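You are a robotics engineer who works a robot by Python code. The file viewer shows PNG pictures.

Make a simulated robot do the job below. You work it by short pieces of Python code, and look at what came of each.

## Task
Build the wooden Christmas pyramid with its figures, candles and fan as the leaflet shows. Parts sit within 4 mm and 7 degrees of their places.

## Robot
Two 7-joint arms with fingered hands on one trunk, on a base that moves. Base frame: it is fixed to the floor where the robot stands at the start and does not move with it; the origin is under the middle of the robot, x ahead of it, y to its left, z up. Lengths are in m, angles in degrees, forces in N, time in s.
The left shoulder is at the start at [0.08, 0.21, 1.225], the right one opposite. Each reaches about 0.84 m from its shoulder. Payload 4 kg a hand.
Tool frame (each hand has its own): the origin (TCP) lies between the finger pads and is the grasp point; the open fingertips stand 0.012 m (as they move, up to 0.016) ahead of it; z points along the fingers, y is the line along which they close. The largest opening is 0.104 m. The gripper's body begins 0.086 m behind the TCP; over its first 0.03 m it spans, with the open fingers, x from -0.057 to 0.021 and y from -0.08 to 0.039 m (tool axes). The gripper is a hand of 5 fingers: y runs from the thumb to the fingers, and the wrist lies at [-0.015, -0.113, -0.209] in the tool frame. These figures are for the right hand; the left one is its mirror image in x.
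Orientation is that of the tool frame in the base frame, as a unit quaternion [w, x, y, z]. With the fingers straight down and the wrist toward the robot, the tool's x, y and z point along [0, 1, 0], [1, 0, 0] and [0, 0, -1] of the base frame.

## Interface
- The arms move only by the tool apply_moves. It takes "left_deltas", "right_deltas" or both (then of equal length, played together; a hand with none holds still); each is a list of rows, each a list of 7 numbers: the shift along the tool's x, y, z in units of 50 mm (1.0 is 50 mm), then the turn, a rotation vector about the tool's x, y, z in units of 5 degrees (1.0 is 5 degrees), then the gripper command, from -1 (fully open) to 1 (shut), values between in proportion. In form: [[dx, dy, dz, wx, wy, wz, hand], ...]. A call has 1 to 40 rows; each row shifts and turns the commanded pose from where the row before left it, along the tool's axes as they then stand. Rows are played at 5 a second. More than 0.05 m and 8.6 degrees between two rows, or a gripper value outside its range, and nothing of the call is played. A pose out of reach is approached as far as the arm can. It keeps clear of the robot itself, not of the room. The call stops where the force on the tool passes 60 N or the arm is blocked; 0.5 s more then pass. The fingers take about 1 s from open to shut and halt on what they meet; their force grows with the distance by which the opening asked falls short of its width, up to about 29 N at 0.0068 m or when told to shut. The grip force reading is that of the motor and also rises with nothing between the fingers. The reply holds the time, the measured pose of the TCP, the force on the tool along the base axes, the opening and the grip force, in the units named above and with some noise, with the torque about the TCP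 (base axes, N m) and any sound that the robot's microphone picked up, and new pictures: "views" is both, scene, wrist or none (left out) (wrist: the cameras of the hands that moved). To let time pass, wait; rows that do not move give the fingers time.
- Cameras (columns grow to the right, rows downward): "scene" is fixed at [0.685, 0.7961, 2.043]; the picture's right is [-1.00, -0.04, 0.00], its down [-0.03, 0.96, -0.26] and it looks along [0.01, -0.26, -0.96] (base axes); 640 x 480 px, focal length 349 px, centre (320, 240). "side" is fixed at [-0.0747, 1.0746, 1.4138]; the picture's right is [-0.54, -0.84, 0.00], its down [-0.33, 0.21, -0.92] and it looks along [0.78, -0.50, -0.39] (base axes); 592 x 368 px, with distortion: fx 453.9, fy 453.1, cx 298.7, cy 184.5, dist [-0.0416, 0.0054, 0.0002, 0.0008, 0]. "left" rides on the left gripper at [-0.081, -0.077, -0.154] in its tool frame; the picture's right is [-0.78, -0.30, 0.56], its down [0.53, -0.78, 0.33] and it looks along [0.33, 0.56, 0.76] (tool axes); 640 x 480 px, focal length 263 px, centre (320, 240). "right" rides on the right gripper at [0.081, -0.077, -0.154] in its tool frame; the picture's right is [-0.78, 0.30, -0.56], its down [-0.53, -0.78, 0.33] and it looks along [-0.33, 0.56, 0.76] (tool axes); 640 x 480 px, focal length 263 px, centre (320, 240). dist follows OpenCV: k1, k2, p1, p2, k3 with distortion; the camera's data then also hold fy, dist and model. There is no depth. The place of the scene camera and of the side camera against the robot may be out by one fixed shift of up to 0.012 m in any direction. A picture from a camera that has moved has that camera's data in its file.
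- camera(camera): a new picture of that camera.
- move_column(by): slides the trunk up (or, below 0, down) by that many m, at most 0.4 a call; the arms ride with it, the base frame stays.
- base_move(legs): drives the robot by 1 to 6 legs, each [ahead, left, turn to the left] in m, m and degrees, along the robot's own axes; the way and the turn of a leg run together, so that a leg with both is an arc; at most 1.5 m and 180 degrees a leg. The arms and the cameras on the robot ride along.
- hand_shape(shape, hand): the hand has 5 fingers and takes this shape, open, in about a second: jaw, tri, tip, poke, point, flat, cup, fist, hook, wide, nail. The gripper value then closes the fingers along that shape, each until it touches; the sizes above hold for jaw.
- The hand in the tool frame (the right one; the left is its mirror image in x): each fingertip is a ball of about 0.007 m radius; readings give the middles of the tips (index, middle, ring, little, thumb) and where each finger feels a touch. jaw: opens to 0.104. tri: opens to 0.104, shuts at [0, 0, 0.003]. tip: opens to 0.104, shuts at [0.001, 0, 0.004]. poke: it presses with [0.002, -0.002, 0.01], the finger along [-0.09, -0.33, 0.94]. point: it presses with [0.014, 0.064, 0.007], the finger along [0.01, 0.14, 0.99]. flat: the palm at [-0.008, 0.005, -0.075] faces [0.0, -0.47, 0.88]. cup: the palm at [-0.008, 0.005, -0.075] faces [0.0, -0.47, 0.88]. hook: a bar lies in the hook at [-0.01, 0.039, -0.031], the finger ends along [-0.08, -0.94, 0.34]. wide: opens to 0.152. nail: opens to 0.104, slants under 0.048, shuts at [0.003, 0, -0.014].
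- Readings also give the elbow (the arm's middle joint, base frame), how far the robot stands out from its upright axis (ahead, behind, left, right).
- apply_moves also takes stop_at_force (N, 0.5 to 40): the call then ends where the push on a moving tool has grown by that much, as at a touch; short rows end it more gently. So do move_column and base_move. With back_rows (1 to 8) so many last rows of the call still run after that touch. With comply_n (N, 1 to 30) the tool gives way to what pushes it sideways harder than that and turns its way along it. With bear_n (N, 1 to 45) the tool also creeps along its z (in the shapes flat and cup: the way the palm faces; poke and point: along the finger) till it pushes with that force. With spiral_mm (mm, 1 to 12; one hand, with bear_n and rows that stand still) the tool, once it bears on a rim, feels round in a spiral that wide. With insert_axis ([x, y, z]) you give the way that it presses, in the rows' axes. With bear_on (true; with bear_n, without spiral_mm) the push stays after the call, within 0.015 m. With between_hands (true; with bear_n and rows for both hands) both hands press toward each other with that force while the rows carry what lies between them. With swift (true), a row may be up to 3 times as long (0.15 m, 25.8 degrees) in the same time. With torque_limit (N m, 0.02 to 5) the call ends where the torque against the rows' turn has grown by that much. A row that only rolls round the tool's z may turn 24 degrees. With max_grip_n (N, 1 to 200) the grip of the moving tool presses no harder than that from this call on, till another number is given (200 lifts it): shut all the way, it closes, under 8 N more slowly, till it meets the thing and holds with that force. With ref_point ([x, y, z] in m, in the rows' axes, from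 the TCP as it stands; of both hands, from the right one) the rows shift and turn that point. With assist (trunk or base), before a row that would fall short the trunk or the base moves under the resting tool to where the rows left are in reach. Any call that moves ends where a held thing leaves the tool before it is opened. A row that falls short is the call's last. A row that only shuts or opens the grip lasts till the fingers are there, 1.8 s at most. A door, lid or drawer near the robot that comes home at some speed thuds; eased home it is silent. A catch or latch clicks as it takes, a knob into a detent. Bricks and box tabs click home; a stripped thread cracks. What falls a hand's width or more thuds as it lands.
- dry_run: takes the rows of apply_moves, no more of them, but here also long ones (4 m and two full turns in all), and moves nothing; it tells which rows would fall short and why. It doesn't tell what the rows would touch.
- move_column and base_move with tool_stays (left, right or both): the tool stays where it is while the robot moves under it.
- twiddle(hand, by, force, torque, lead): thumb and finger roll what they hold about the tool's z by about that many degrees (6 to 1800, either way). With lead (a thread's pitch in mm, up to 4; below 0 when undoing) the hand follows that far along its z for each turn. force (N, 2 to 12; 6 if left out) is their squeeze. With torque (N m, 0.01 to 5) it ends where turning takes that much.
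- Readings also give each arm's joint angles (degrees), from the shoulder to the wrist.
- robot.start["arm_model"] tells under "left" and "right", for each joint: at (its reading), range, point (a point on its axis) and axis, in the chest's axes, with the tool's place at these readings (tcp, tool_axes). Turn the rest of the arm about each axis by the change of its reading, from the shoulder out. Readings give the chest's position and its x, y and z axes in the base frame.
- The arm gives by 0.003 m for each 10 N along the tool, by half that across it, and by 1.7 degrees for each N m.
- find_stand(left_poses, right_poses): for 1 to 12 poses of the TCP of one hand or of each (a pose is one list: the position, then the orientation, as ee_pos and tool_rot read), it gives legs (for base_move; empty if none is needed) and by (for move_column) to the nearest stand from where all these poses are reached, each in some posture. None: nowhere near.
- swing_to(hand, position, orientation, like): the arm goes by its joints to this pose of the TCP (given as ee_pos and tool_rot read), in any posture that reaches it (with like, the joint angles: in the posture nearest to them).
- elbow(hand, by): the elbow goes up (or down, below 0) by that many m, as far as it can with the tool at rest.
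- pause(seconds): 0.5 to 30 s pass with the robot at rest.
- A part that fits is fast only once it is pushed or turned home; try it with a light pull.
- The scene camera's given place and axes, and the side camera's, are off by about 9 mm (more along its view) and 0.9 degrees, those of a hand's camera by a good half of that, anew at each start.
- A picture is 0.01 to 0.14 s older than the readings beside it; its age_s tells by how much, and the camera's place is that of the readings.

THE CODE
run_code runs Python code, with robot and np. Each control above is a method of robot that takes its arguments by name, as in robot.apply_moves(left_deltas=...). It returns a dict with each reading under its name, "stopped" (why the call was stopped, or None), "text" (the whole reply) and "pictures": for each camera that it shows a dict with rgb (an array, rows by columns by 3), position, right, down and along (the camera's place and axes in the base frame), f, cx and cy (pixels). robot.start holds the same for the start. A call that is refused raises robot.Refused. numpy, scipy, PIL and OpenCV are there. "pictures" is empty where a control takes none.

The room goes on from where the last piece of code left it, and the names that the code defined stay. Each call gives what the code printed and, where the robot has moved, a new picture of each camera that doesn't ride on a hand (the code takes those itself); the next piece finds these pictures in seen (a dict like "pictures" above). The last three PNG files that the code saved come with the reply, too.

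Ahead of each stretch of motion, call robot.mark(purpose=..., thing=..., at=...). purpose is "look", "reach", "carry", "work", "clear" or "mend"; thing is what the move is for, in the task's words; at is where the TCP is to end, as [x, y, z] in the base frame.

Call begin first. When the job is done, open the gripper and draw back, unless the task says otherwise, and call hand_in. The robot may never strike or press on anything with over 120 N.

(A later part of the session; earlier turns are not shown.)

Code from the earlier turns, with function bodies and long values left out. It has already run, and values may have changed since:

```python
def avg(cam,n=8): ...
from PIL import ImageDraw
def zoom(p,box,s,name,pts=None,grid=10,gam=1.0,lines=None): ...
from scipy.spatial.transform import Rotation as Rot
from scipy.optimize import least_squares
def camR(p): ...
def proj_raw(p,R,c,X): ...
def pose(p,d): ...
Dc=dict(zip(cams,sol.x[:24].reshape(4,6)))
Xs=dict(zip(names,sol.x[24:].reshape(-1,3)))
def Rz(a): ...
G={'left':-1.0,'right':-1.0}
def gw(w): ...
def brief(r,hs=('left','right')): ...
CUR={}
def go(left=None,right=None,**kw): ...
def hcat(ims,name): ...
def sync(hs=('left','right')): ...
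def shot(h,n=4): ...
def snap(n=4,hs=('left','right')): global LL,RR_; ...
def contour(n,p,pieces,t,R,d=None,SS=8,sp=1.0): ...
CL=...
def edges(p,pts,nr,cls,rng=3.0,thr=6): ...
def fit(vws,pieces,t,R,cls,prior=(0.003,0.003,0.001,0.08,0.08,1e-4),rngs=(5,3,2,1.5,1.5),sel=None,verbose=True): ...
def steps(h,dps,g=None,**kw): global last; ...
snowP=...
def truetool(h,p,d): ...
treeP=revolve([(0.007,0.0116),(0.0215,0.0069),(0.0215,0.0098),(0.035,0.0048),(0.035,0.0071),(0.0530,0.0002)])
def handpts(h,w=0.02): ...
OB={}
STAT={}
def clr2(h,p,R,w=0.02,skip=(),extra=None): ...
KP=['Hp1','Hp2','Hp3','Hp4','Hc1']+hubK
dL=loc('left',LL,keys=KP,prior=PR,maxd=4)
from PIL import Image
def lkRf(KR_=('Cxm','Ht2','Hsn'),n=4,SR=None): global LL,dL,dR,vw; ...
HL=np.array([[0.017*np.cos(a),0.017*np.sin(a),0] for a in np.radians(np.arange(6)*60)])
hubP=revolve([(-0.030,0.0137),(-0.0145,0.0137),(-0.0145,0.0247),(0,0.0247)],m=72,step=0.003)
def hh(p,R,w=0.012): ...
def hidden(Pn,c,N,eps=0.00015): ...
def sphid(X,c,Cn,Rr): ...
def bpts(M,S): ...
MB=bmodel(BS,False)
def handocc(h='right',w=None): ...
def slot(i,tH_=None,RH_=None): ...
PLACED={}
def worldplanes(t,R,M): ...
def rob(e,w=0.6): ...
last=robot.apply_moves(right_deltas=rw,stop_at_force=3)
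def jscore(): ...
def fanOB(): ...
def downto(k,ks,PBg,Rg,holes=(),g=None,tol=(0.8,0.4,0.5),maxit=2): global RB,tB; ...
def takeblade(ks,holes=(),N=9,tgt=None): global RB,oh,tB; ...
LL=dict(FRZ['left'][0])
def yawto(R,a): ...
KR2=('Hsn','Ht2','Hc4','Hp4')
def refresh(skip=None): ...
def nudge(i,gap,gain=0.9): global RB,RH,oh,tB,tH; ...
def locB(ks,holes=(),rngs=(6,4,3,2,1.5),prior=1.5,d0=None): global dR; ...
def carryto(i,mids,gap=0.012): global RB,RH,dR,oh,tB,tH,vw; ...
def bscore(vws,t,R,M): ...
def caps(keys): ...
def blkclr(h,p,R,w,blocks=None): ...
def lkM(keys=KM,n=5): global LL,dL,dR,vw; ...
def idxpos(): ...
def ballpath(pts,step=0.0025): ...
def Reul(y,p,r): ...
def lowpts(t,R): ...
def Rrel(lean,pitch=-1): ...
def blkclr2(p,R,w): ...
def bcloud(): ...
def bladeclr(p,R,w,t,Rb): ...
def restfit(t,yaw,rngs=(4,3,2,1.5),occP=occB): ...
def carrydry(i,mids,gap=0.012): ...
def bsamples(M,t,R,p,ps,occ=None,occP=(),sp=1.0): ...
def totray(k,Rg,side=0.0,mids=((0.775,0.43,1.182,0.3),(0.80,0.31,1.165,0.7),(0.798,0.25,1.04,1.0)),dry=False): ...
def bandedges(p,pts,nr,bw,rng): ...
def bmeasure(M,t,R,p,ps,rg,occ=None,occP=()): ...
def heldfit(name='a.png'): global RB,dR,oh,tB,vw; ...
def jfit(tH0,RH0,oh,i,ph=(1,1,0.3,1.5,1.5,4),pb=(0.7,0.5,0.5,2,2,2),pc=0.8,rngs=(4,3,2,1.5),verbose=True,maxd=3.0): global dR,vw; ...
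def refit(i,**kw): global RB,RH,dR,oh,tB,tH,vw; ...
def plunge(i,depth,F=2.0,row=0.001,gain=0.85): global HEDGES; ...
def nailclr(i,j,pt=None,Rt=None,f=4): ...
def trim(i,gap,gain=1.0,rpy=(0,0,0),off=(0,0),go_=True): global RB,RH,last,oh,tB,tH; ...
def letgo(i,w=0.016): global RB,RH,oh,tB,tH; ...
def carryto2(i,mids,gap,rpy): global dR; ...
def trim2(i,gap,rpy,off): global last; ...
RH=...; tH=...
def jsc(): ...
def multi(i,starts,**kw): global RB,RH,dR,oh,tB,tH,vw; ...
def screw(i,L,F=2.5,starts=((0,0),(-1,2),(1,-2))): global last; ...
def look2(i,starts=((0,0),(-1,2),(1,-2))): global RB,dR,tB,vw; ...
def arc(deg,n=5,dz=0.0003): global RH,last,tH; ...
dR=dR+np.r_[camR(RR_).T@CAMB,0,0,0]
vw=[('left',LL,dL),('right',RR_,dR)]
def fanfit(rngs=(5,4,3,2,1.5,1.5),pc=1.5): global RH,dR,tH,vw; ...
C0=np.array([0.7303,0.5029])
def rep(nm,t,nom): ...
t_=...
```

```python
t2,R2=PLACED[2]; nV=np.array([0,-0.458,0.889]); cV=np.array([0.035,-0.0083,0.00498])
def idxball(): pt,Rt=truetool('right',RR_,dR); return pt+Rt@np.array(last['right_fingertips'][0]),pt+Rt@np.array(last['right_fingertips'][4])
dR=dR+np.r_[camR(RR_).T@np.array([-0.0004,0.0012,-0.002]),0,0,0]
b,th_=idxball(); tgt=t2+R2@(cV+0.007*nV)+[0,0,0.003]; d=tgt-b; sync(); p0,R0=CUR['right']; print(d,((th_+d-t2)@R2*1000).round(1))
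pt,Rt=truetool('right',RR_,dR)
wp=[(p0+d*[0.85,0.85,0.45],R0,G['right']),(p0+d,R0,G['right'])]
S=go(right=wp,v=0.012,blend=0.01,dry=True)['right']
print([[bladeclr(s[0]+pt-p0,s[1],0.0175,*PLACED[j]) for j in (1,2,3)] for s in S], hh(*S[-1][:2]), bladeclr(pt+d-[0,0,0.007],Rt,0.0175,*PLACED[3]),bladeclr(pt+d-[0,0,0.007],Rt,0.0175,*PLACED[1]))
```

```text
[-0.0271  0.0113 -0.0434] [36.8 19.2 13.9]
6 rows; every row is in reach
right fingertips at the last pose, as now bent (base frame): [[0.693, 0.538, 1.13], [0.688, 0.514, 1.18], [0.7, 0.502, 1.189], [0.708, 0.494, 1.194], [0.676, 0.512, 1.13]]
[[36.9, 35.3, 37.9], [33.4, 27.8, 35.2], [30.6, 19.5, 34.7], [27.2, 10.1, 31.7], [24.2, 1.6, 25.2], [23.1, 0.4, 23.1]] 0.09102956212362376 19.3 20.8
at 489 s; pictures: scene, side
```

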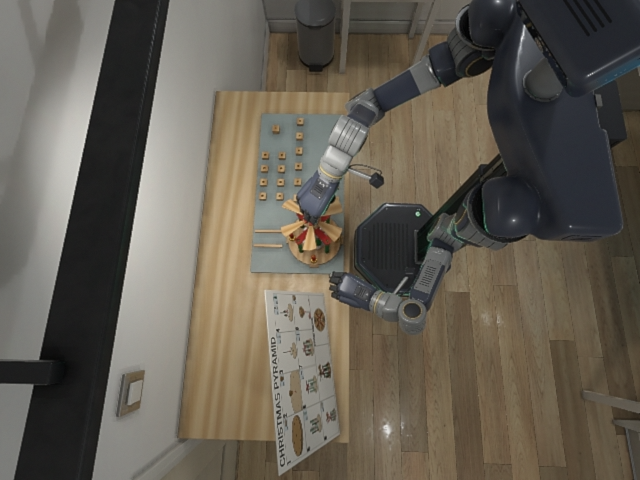

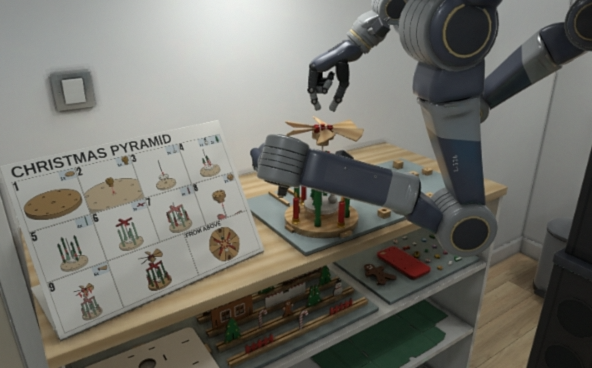

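```python
pt,Rt=truetool('right',RR_,dR); bI=pt+Rt@np.array([0.001,0.0215,0.0037]); tgt=t2+R2@(cV+0.007*nV); d=tgt+[0,0,0.005]-bI; g3=gw(0.03)
wp=[(p0+d*[0.85,0.85,0.45],R0,g3),(p0+d,R0,g3)]
print([bladeclr(pt+d-[0,0,dz],Rt,0.03,*PLACED[j]) for dz in (0,0.009) for j in (1,2,3)])
robot.mark(purpose='reach',thing='fan',at=(p0+d-[0,0,0.005]).round(4).tolist())
go(right=wp,v=0.012,blend=0.01); sync()
lkRf(KR2,8); dR=dR+np.r_[camR(RR_).T@np.array([-0.0004,0.0012,-0.002]),0,0,0]; fanfit()
t2,R2=PLACED[2]; b,th_=idxball(); print('index in blade',((b-t2)@R2*1000).round(1),'thumb',((th_-t2)@R2*1000).round(1),'gap',round(((b-t2)@R2-cV)@nV*1000-7,1))
```

```text
[23.8, 5.0, 17.9, 20.8, -2.8, 12.8]
right t 490.7 p [0.6827 0.521  1.1342] F [-0.6, 0.5, 0.5] T [-0.01, -0.02, 0.0] w 0.0295 gf 0.1 q [-14  46 -44  98  27 -88  15]
  > right joints allow a turn about the tool's z of: [60.0, -150.0]
right loc ['Hc4', 'Pmp', 'Pmm'] rms 0.8 sd tcp shift mm [-2.01 -1.33  1.09] rot [-0.01 -0.    0.03]
hub [0.7308 0.5026 1.1129] tilt [ 1.9 -3.2] yaw 29.2 cam [ 0.2  0.3 -0.8]
0 to hub: cube mm [ 0.3 -0.   0.5] turn [ 0.2  2.9 -0. ] mid 1.3 | to room: cube 1.2 mid 2.8 deg 5.1 | sd z 0.5 n [19, 0]
1 to hub: cube mm [ 0.2 -0.1  0.2] turn [2.  2.8 0.4] mid 1.5 | to room: cube 1.5 mid 2.7 deg 4.1 | sd z 0.3 n [65, 20]
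2 to hub: cube mm [ 0.4 -0.2  0.5] turn [ 2.5  3.7 -0.2] mid 1.9 | to room: cube 1.6 mid 2.2 deg 2.1 | sd z 0.3 n [61, 79]
3 to hub: cube mm [0.3 0.  0.1] turn [-0.7  3.3 -0.5] mid 2.0 | to room: cube 0.2 mid 2.2 deg 6.0 | sd z 0.3 n [76, 44]
4 to hub: cube mm [0.3 0.  0.1] turn [-0.3  3.1  0.1] mid 1.9 | to room: cube 1.1 mid 4.9 deg 6.9 | sd z 0.8 n [2, 25]
5 to hub: cube mm [0.3 0.  0.4] turn [-0.  3. -0.] mid 1.5 | to room: cube 1.2 mid 4.9 deg 6.7 | sd z 0.4 n [4, 0]
index in blade [ 33.8 -11.1  15.9] thumb [37.1 32.6 13.2] gap 3.9
at 491 s; pictures: scene, side, a.png
```

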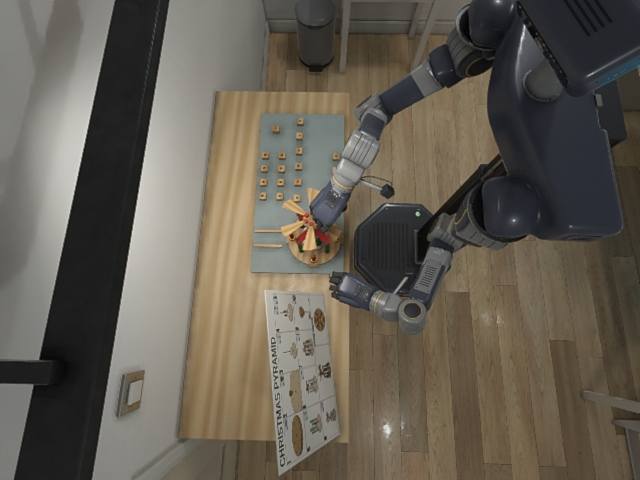

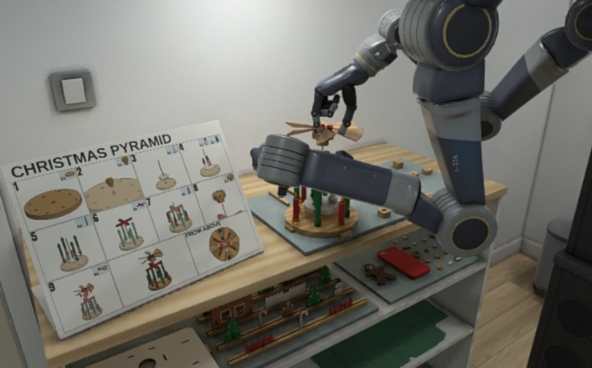

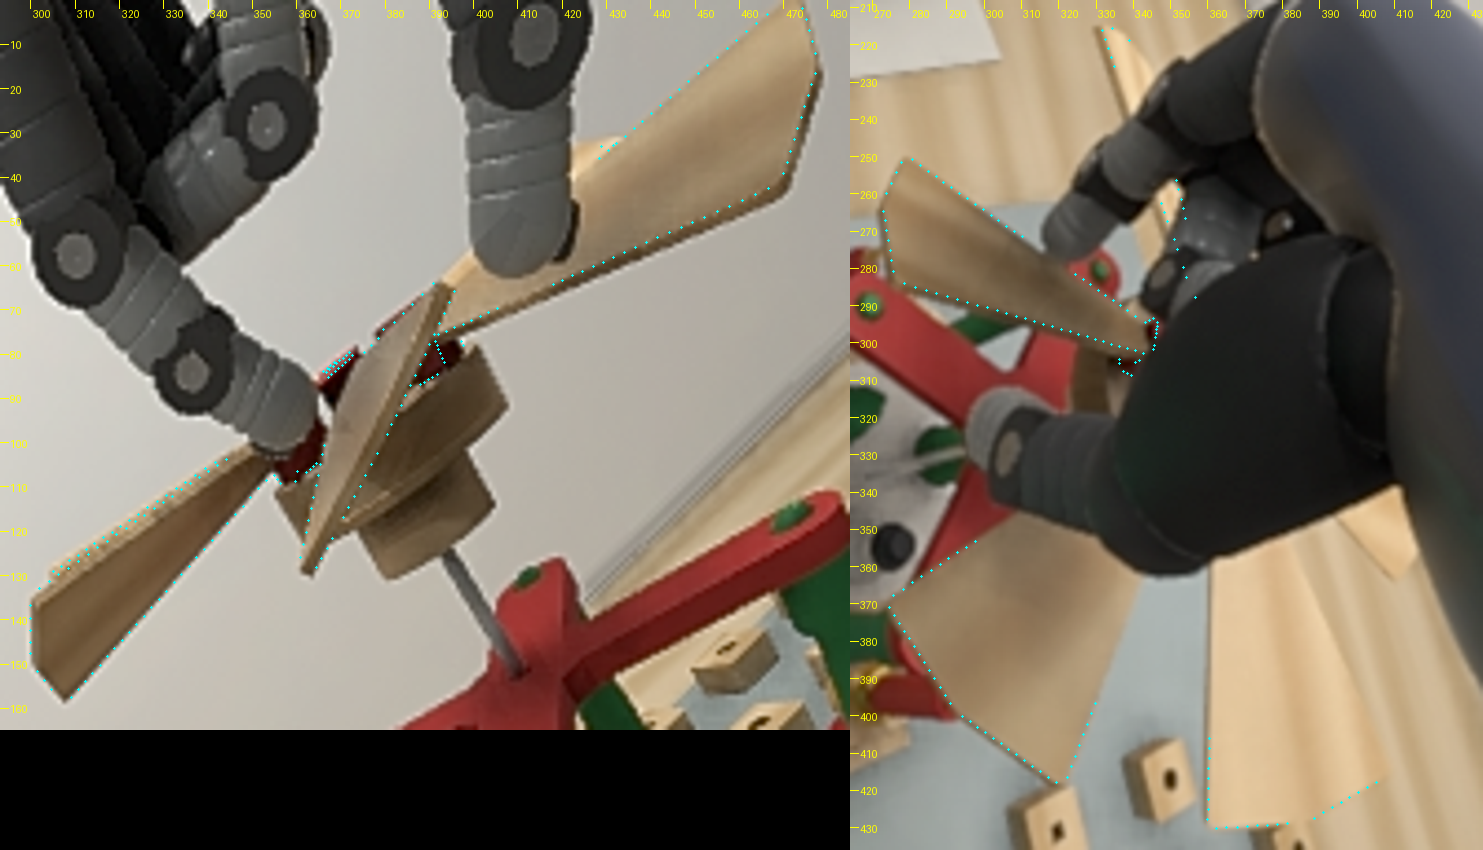

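```python
robot.mark(purpose='work',thing='fan',at=(CUR['right'][0]-[0,0,0.0076]).round(4).tolist())
o_=R2[:,0].copy(); o_[2]=0
r=steps('right',[[0,0,-0.002],[0,0,-0.0016],[0,0,-0.001]]+[np.array([0,0,-0.00075])+o_*0.0001]*4,stop_at_force=2)
def relook(tilts=((0,0),)):
    global dR,RH,tH
    lkRf(KR2,6); d0=dR+np.r_[camR(RR_).T@np.array([-0.0002,0.0015,-0.0025]),0,0,0]; yaw=np.degrees(np.arctan2(RH[1,0],RH[0,0])); t0=tH.copy()
    for a,b in tilts:
        dR=d0.copy(); tH=t0.copy(); RH=Rot.from_rotvec(np.radians([-b,a,0])).as_matrix()@Rz(yaw); fanfit(rngs=(7,5,4,3,2,1.5))
relook(((-0.5,-1),))
b,th_=idxball(); t2,R2=PLACED[2]; print('index in blade',((b-t2)@R2*1000).round(1),'gap',round(((b-t2)@R2-cV)@nV*1000-7,1))
```

```text
right t 492.6 p [0.6827 0.5202 1.1272] F [-0.2, -1.0, -0.6] T [0.01, 0.03, 0.0] w 0.0295 gf 0.0 q [-14  45 -44  98  26 -87  15]
  > right joints allow a turn about the tool's z of: [60.0, -150.0]
right loc ['Hc4', 'Pmp', 'Pmm'] rms 0.5 sd tcp shift mm [-2.68  0.41  1.1 ] rot [ 0.    0.   -0.01]
hub [0.73   0.5024 1.113 ] tilt [ 0.7 -3.1] yaw 29.7 cam [-0.2 -0.2 -0.6]
0 to hub: cube mm [0.3 0.  0.2] turn [-0.3  3.5  0.1] mid 2.0 | to room: cube 0.9 mid 1.9 deg 3.8 | sd z 0.7 n [17, 0]
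1 to hub: cube mm [ 0.2 -0.3  0.5] turn [3.1 2.4 1.8] mid 1.1 | to room: cube 1.5 mid 2.0 deg 3.9 | sd z 0.4 n [48, 9]
2 to hub: cube mm [ 0.4 -0.2  0.4] turn [ 2.3  3.6 -0.2] mid 2.0 | to room: cube 1.2 mid 1.0 deg 2.1 | sd z 0.3 n [65, 62]
3 to hub: cube mm [0.3 0.1 0.7] turn [-0.8  3.8 -0.9] mid 1.7 | to room: cube 1.1 mid 3.0 deg 6.6 | sd z 0.2 n [77, 43]
4 to hub: cube mm [ 0.3 -0.  -0.1] turn [0.  3.2 0.1] mid 2.1 | to room: cube 1.7 mid 5.3 deg 6.5 | sd z 0.6 n [4, 28]
5 to hub: cube mm [ 0.3 -0.   0.6] turn [ 0.3  2.9 -0.2] mid 1.3 | to room: cube 1.2 mid 3.9 deg 5.9 | sd z 0.8 n [1, 0]
index in blade [ 34.2 -12.5   9.4] gap -1.2
at 493 s; pictures: scene, side, a.png
```

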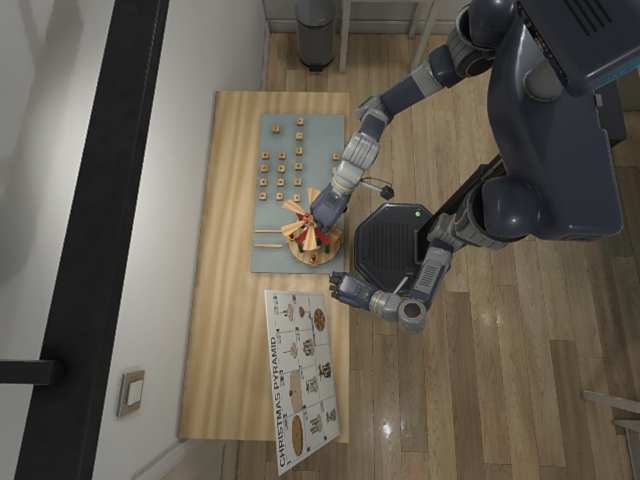

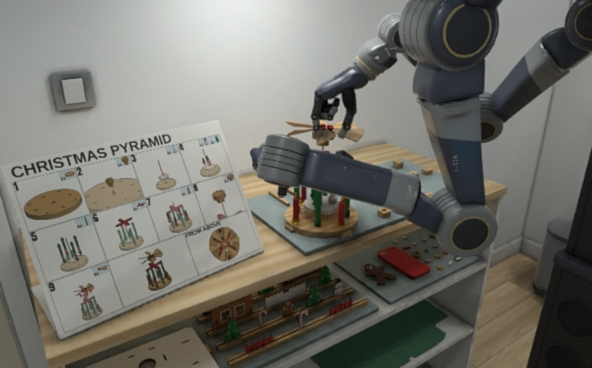

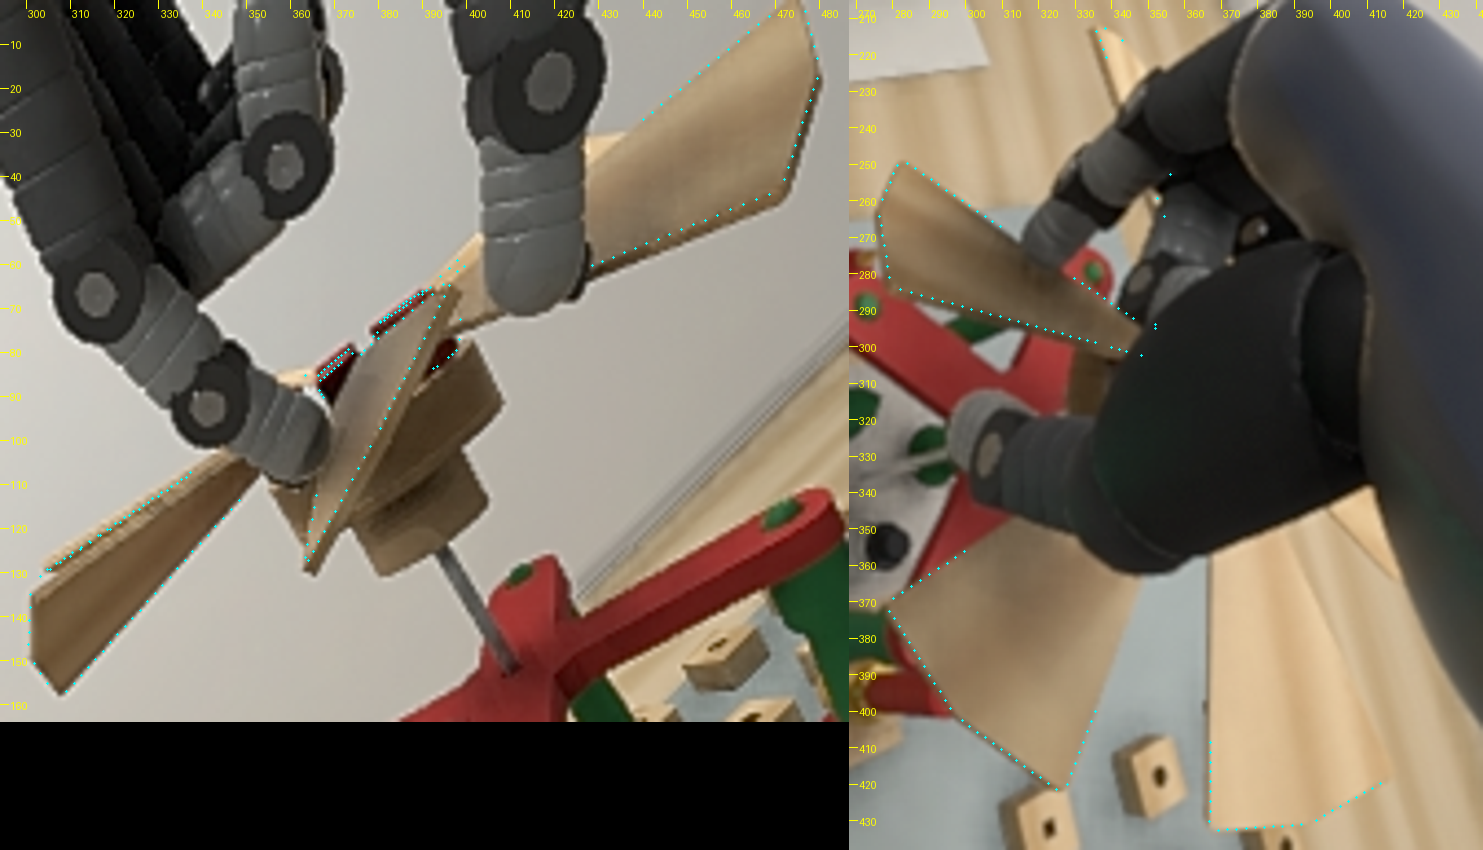

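```python
sync(); p0,R0=CUR['right']; g0=G['right']
w1=[(p0+[0,0,0.004],R0,g0),(p0+[0,0,0.02],R0,g0),(p0+[0,0,0.05],R0,g0)]
robot.mark(purpose='clear',thing='fan',at=w1[-1][0].round(4).tolist())
go(right=w1,v=0.011,blend=0.002); sync()
relook(((1,-3),))
```

```text
right t 494.3 p [0.6819 0.52   1.1768] F [0.3, -0.2, -0.1] T [-0.02, 0.0, 0.0] w 0.0295 gf 0.1 q [-15  53 -42  98  31 -94  17]
  > right joints allow a turn about the tool's z of: [50.0, -130.0]
right loc ['Pmp', 'Pmm'] rms 0.9 sd tcp shift mm [-1.32 -0.02  0.9 ] rot [ 0.    0.01 -0.01]
hub [0.7303 0.502  1.1129] tilt [ 1.2 -3.3] yaw 29.6 cam [ 0.2 -0.6 -0.2]
0 to hub: cube mm [ 0.3 -0.   0.7] turn [-0.1  3.6 -0.8] mid 1.7 | to room: cube 1.5 mid 3.0 deg 5.0 | sd z 0.4 n [25, 30]
1 to hub: cube mm [ 0.  -0.   0.7] turn [ 1.2  3.1 -0.4] mid 1.3 | to room: cube 2.0 mid 2.6 deg 3.0 | sd z 0.2 n [107, 67]
2 to hub: cube mm [ 0.4 -0.2  1. ] turn [ 1.8  4.3 -0.2] mid 1.8 | to room: cube 1.9 mid 1.0 deg 2.3 | sd z 0.3 n [73, 66]
3 to hub: cube mm [ 0.2 -0.   0. ] turn [-0.2  3.5 -0.1] mid 2.1 | to room: cube 0.9 mid 2.8 deg 5.6 | sd z 0.2 n [102, 59]
4 to hub: cube mm [ 0.2 -0.1  0.5] turn [ 0.6  2.4 -0.4] mid 1.1 | to room: cube 1.4 mid 4.5 deg 6.0 | sd z 0.2 n [45, 30]
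5 to hub: cube mm [ 0.3  0.1 -0.3] turn [-0.8  3.6  0.9] mid 2.6 | to room: cube 1.8 mid 5.2 deg 6.4 | sd z 0.9 n [4, 0]
at 494 s; pictures: scene, side, a.png
```

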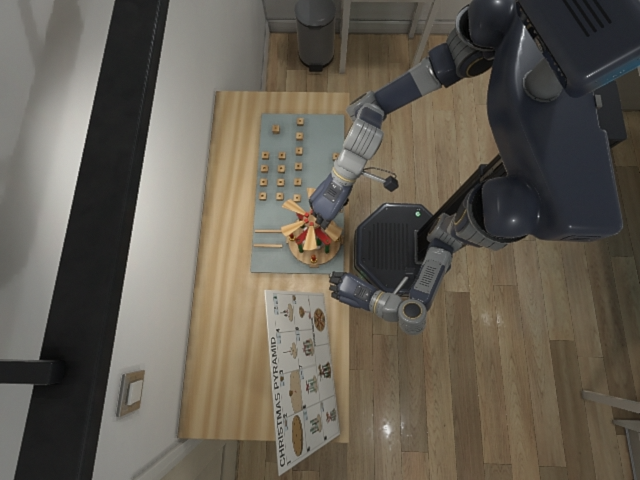

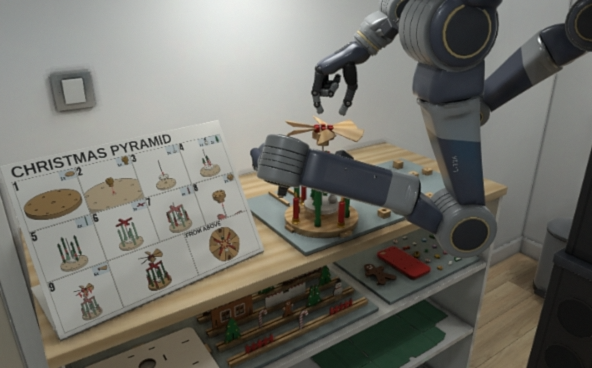

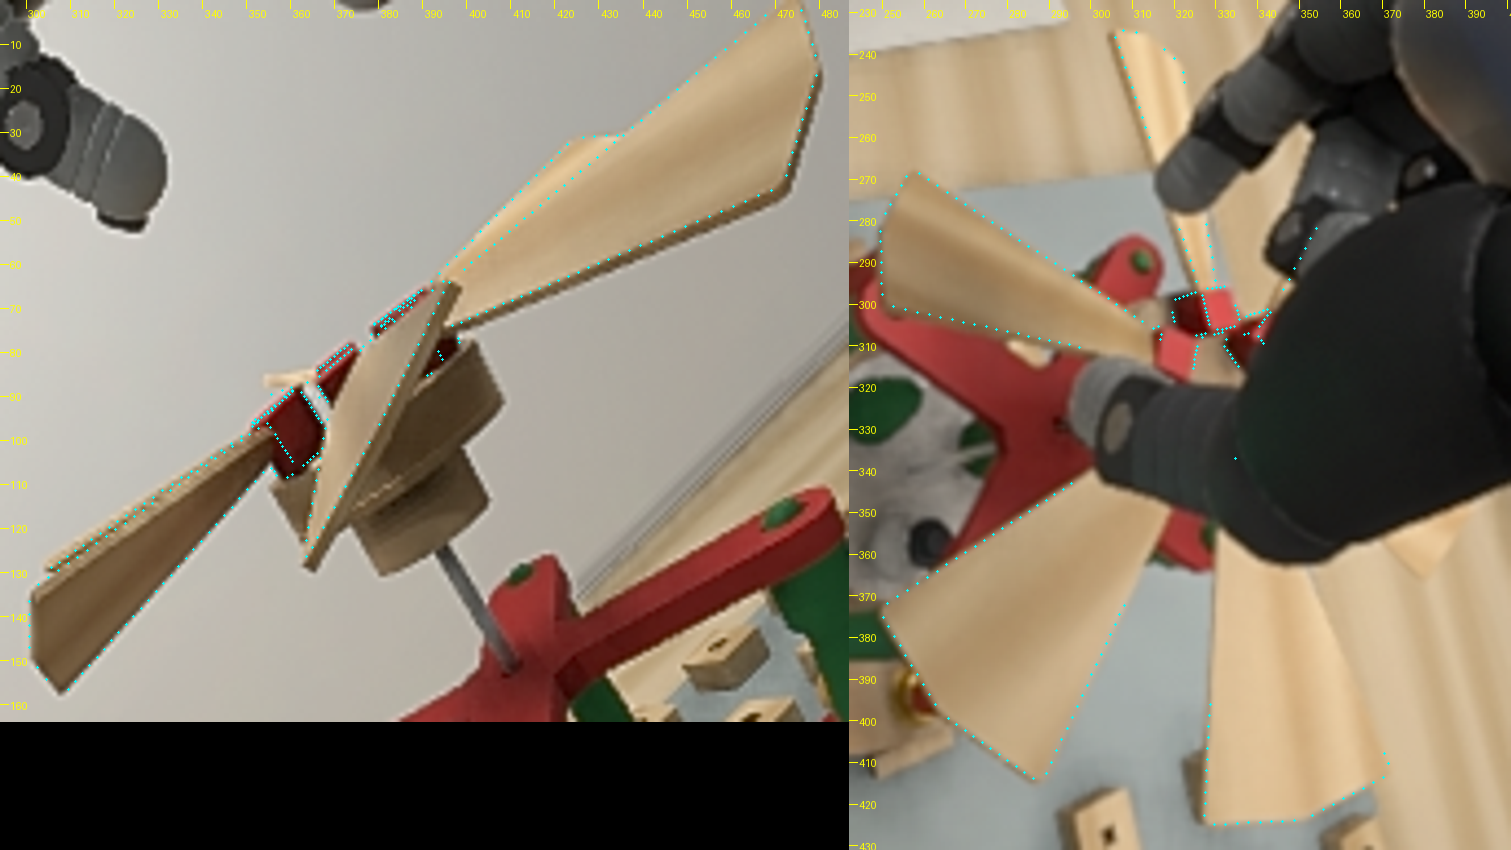

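```python
fanOB(); sync(); pR,RRo=CUR['right']; pL,RLo=CUR['left']
wR=[(pR+[-0.045,-0.07,0.015],RRo,gw(0.05)),(np.array([0.59,0.34,1.20]),RRo,-1)]
wL=[(pL+[-0.05,0.005,0.02],RLo,G['left']),(pL+[-0.11,0.01,0.05],RLo,-1)]
S=go(left=wL,right=wR,v=0.03,dry=True)
for h in ('left','right'): print(h,[(int(c[0]*1000),c[1]) for c in (clr2(h,s[0],s[1],(1-s[2])/2*0.104) for s in S[h])])
def hp(h,s): P,Rr=handpts(h,(1-s[2])/2*0.104); return s[0]+P@s[1].T,Rr
print([round(float((np.linalg.norm(hp('left',a)[0][:,None]-hp('right',b)[0][None],axis=2)-hp('left',a)[1][:,None]-hp('right',b)[1][None]).min()),3) for a,b in zip(S['left'],S['right'])])
```

```text
8 rows; every row is in reach
left fingertips at the last pose, as now bent (base frame): [[0.562, 0.663, 1.105], [0.524, 0.69, 1.138], [0.524, 0.707, 1.144], [0.525, 0.719, 1.148], [0.531, 0.677, 1.087]]
right fingertips at the last pose, as now bent (base frame): [[0.601, 0.358, 1.197], [0.591, 0.329, 1.246], [0.603, 0.316, 1.254], [0.611, 0.309, 1.26], [0.575, 0.322, 1.194]]
left [(66, 'bl1+1'), (73, 'bl2-1'), (79, 'bl2-1'), (86, 'bl2-1'), (89, 'bl2-1'), (93, 'bl2-1'), (97, 'bl2-1'), (99, 'bl2-1')]
right [(37, 'bl2+1'), (43, 'bl2+1'), (57, 'bl3+1'), (57, 'bl3+1'), (59, 'bl3+1'), (67, 'bl3+1'), (80, 'bl3+1'), (87, 'bl3+1')]
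[0.112, 0.132, 0.153, 0.173, 0.193, 0.206, 0.22, 0.227]
at 494 s; pictures: scene, side
```

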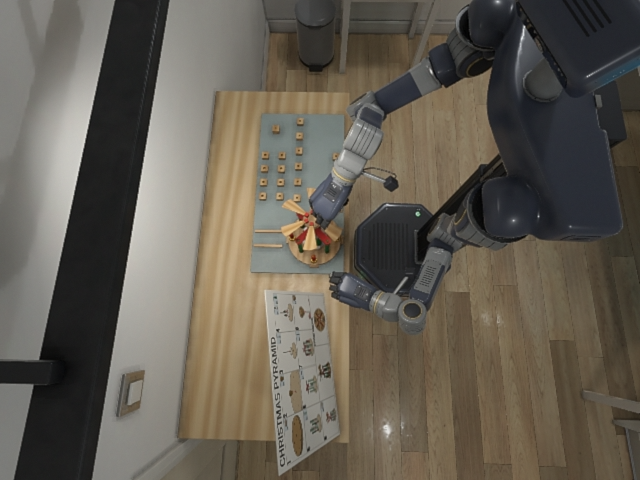

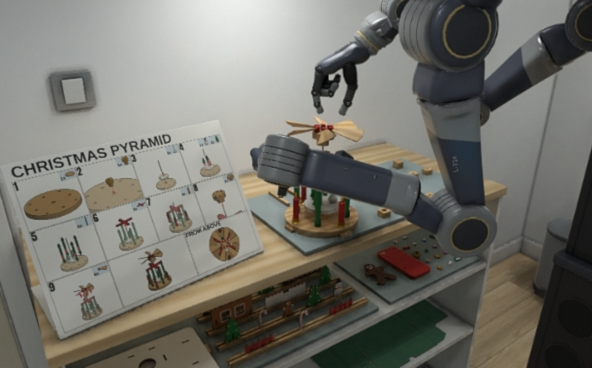

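```python
wR=[(pR+[-0.045,-0.07,0.015],RRo,gw(0.05)),(np.array([0.575,0.31,1.20]),RRo,-1)]
wL=[(pL+[-0.05,0.005,0.02],RLo,G['left']),(pL+[-0.12,0.012,0.055],RLo,-1)]
S=go(left=wL,right=wR,v=0.03,dry=True)
robot.mark(purpose='clear',thing='Christmas pyramid',at=wR[-1][0].round(4).tolist())
r=go(left=wL,right=wR,v=0.03); sync(); snap(6)
Image.fromarray(LL['rgb']).resize((1280,960),Image.BICUBIC).save('a.png'); Image.fromarray(RR_['rgb']).resize((1280,960),Image.BICUBIC).save('b.png')
sc=shot('scene',8); zoom(sc,(235,100,365,290),6,'c.png',grid=0,gam=0.8)
```

```text
10 rows; every row is in reach
left fingertips at the last pose, as now bent (base frame): [[0.552, 0.665, 1.11], [0.513, 0.692, 1.143], [0.514, 0.71, 1.149], [0.515, 0.721, 1.153], [0.521, 0.679, 1.092]]
right fingertips at the last pose, as now bent (base frame): [[0.586, 0.328, 1.196], [0.575, 0.299, 1.245], [0.587, 0.286, 1.254], [0.595, 0.279, 1.26], [0.56, 0.292, 1.194]]
left t 497.1 p [0.5349 0.6732 1.1037] F [0.2, -0.5, 0.4] T [0.0, -0.01, -0.02] w 0.0922 gf 0.1 q [  32   -9   57  125   86 -116  -67]
right t 497.1 p [0.573  0.3101 1.1985] F [0.3, -0.4, 0.1] T [0.01, -0.01, 0.04] w 0.0987 gf 0.0 q [  32   51  -51  142   63 -107   25]
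  > left joints allow a turn about the tool's z of: [0.0, -20.0]
  > right joints allow a turn about the tool's z of: [10.0, -230.0]
Traceback (most recent call last):
  File "code340", line 7, in <module>
    sc=shot('scene',8); zoom(sc,(235,100,365,290),6,'c.png',grid=0,gam=0.8)
  File "code22", line 5, in shot
    p,_=avg(h,n); return repose(h,p,last[h+'_ee_pos'],last[h+'_tool_rot'])
                                    ~~~~^^^^^^^^^^^^^
KeyError: 'scene_ee_pos'
at 504 s; pictures: scene, side, a.png, b.png
```

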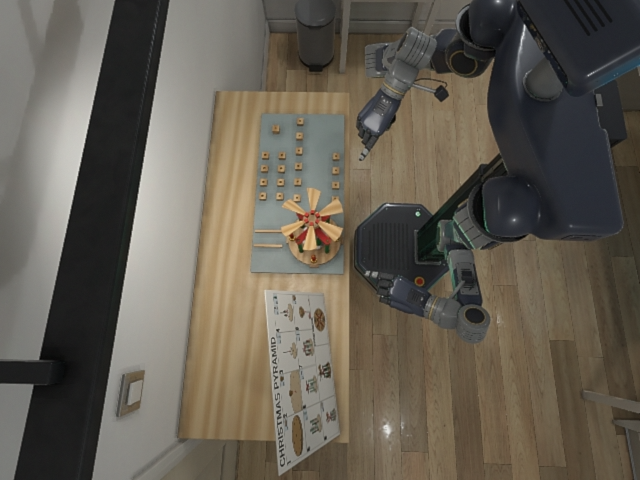

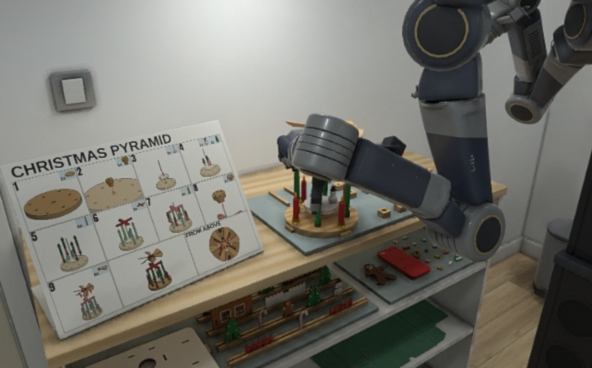

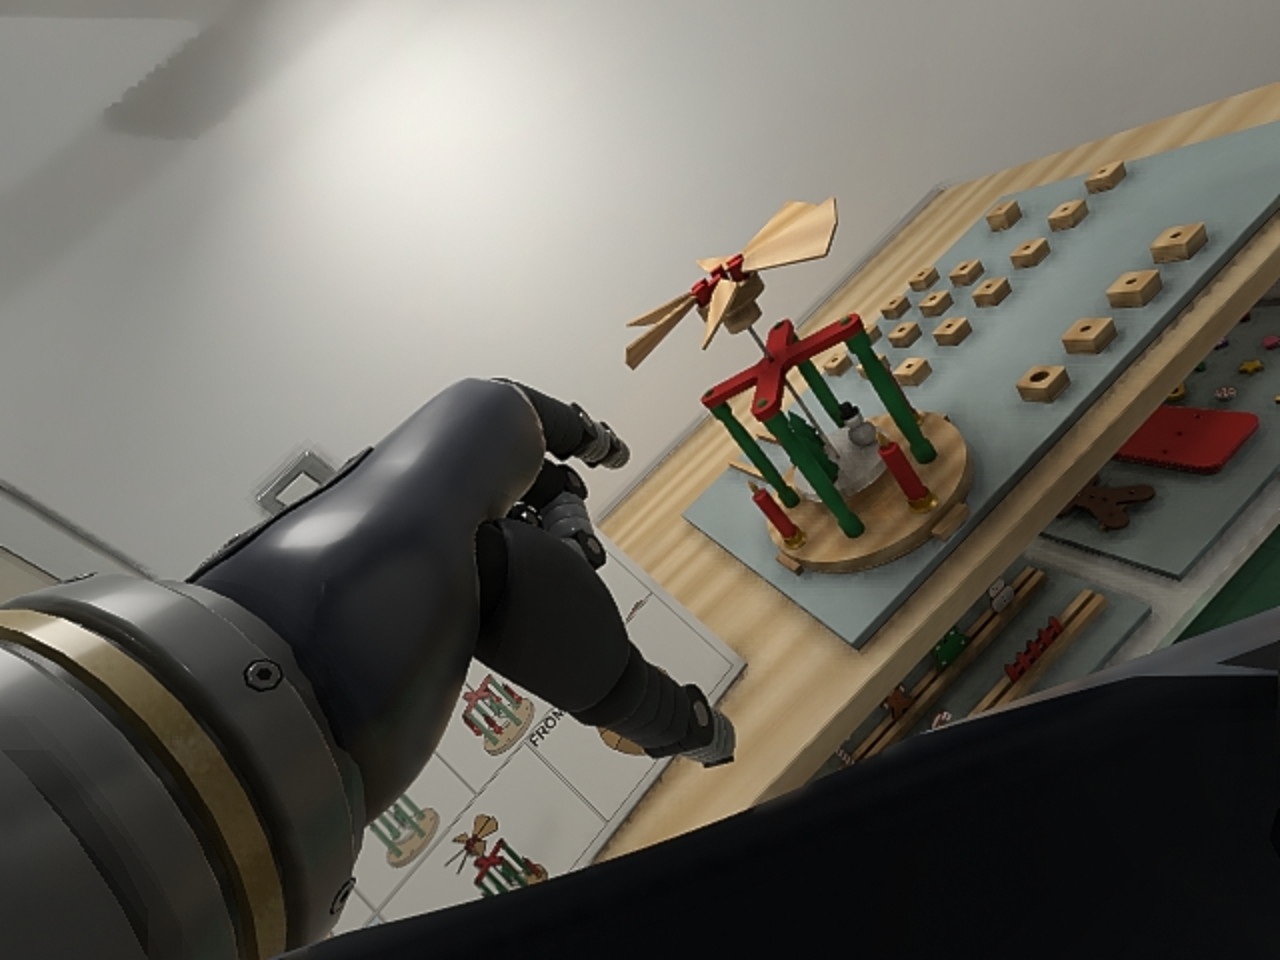

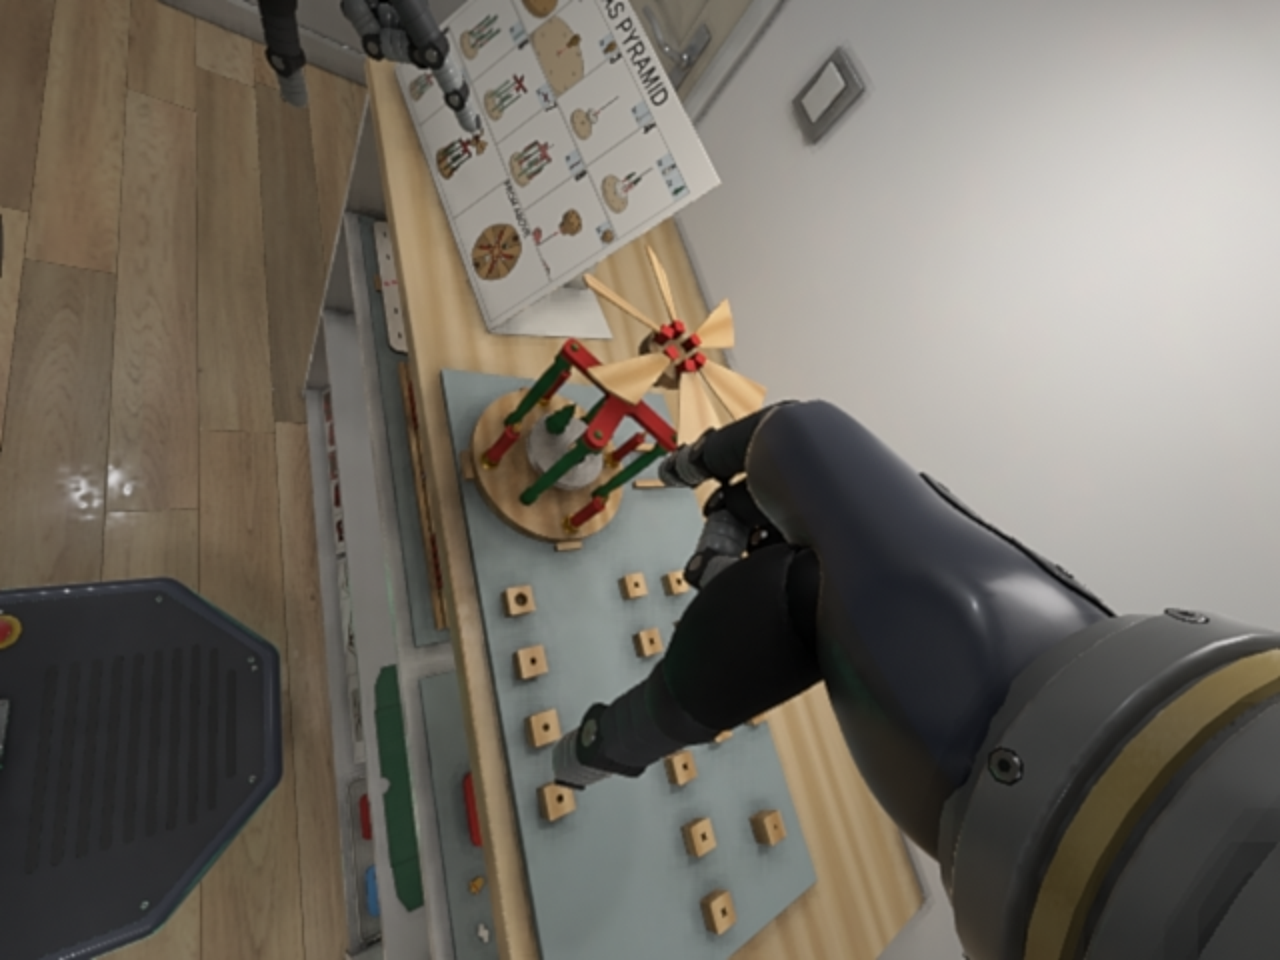

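```python
A0=RR_['rgb'].astype(float); L0=LL['rgb'].astype(float)
last=robot.pause(seconds=2); sync(); brief(last); snap(4)
a=zoom(A0.astype(np.uint8),(225,110,395,285),5,None,grid=0); b=zoom(RR_,(225,110,395,285),5,None,grid=0); hcat([a,b],'a.png')
a=zoom(L0.astype(np.uint8),(305,90,495,295),4.4,None,grid=0); b=zoom(LL,(305,90,495,295),4.4,None,grid=0); hcat([a,b],'b.png')
p,_=avg('scene',6); zoom(p,(235,100,365,290),6,'c.png',grid=0,gam=0.8)
```

```text
left t 508.0 p [0.5345 0.6729 1.1038] F [0.0, 0.4, 0.1] T [0.02, 0.0, 0.01] w 0.0913 gf 0.0 q [  32   -9   56  125   86 -116  -67]
right t 508.0 p [0.5727 0.3099 1.1986] F [0.1, -0.5, 0.7] T [0.0, 0.01, 0.01] w 0.0986 gf 0.1 q [  31   51  -51  142   63 -107   25]
  > left_mean force: [0.03, 0.06, -0.08]
  > right_mean force: [0.17, -0.11, -0.09]
at 514 s; pictures: scene, side, a.png, b.png, c.png
```

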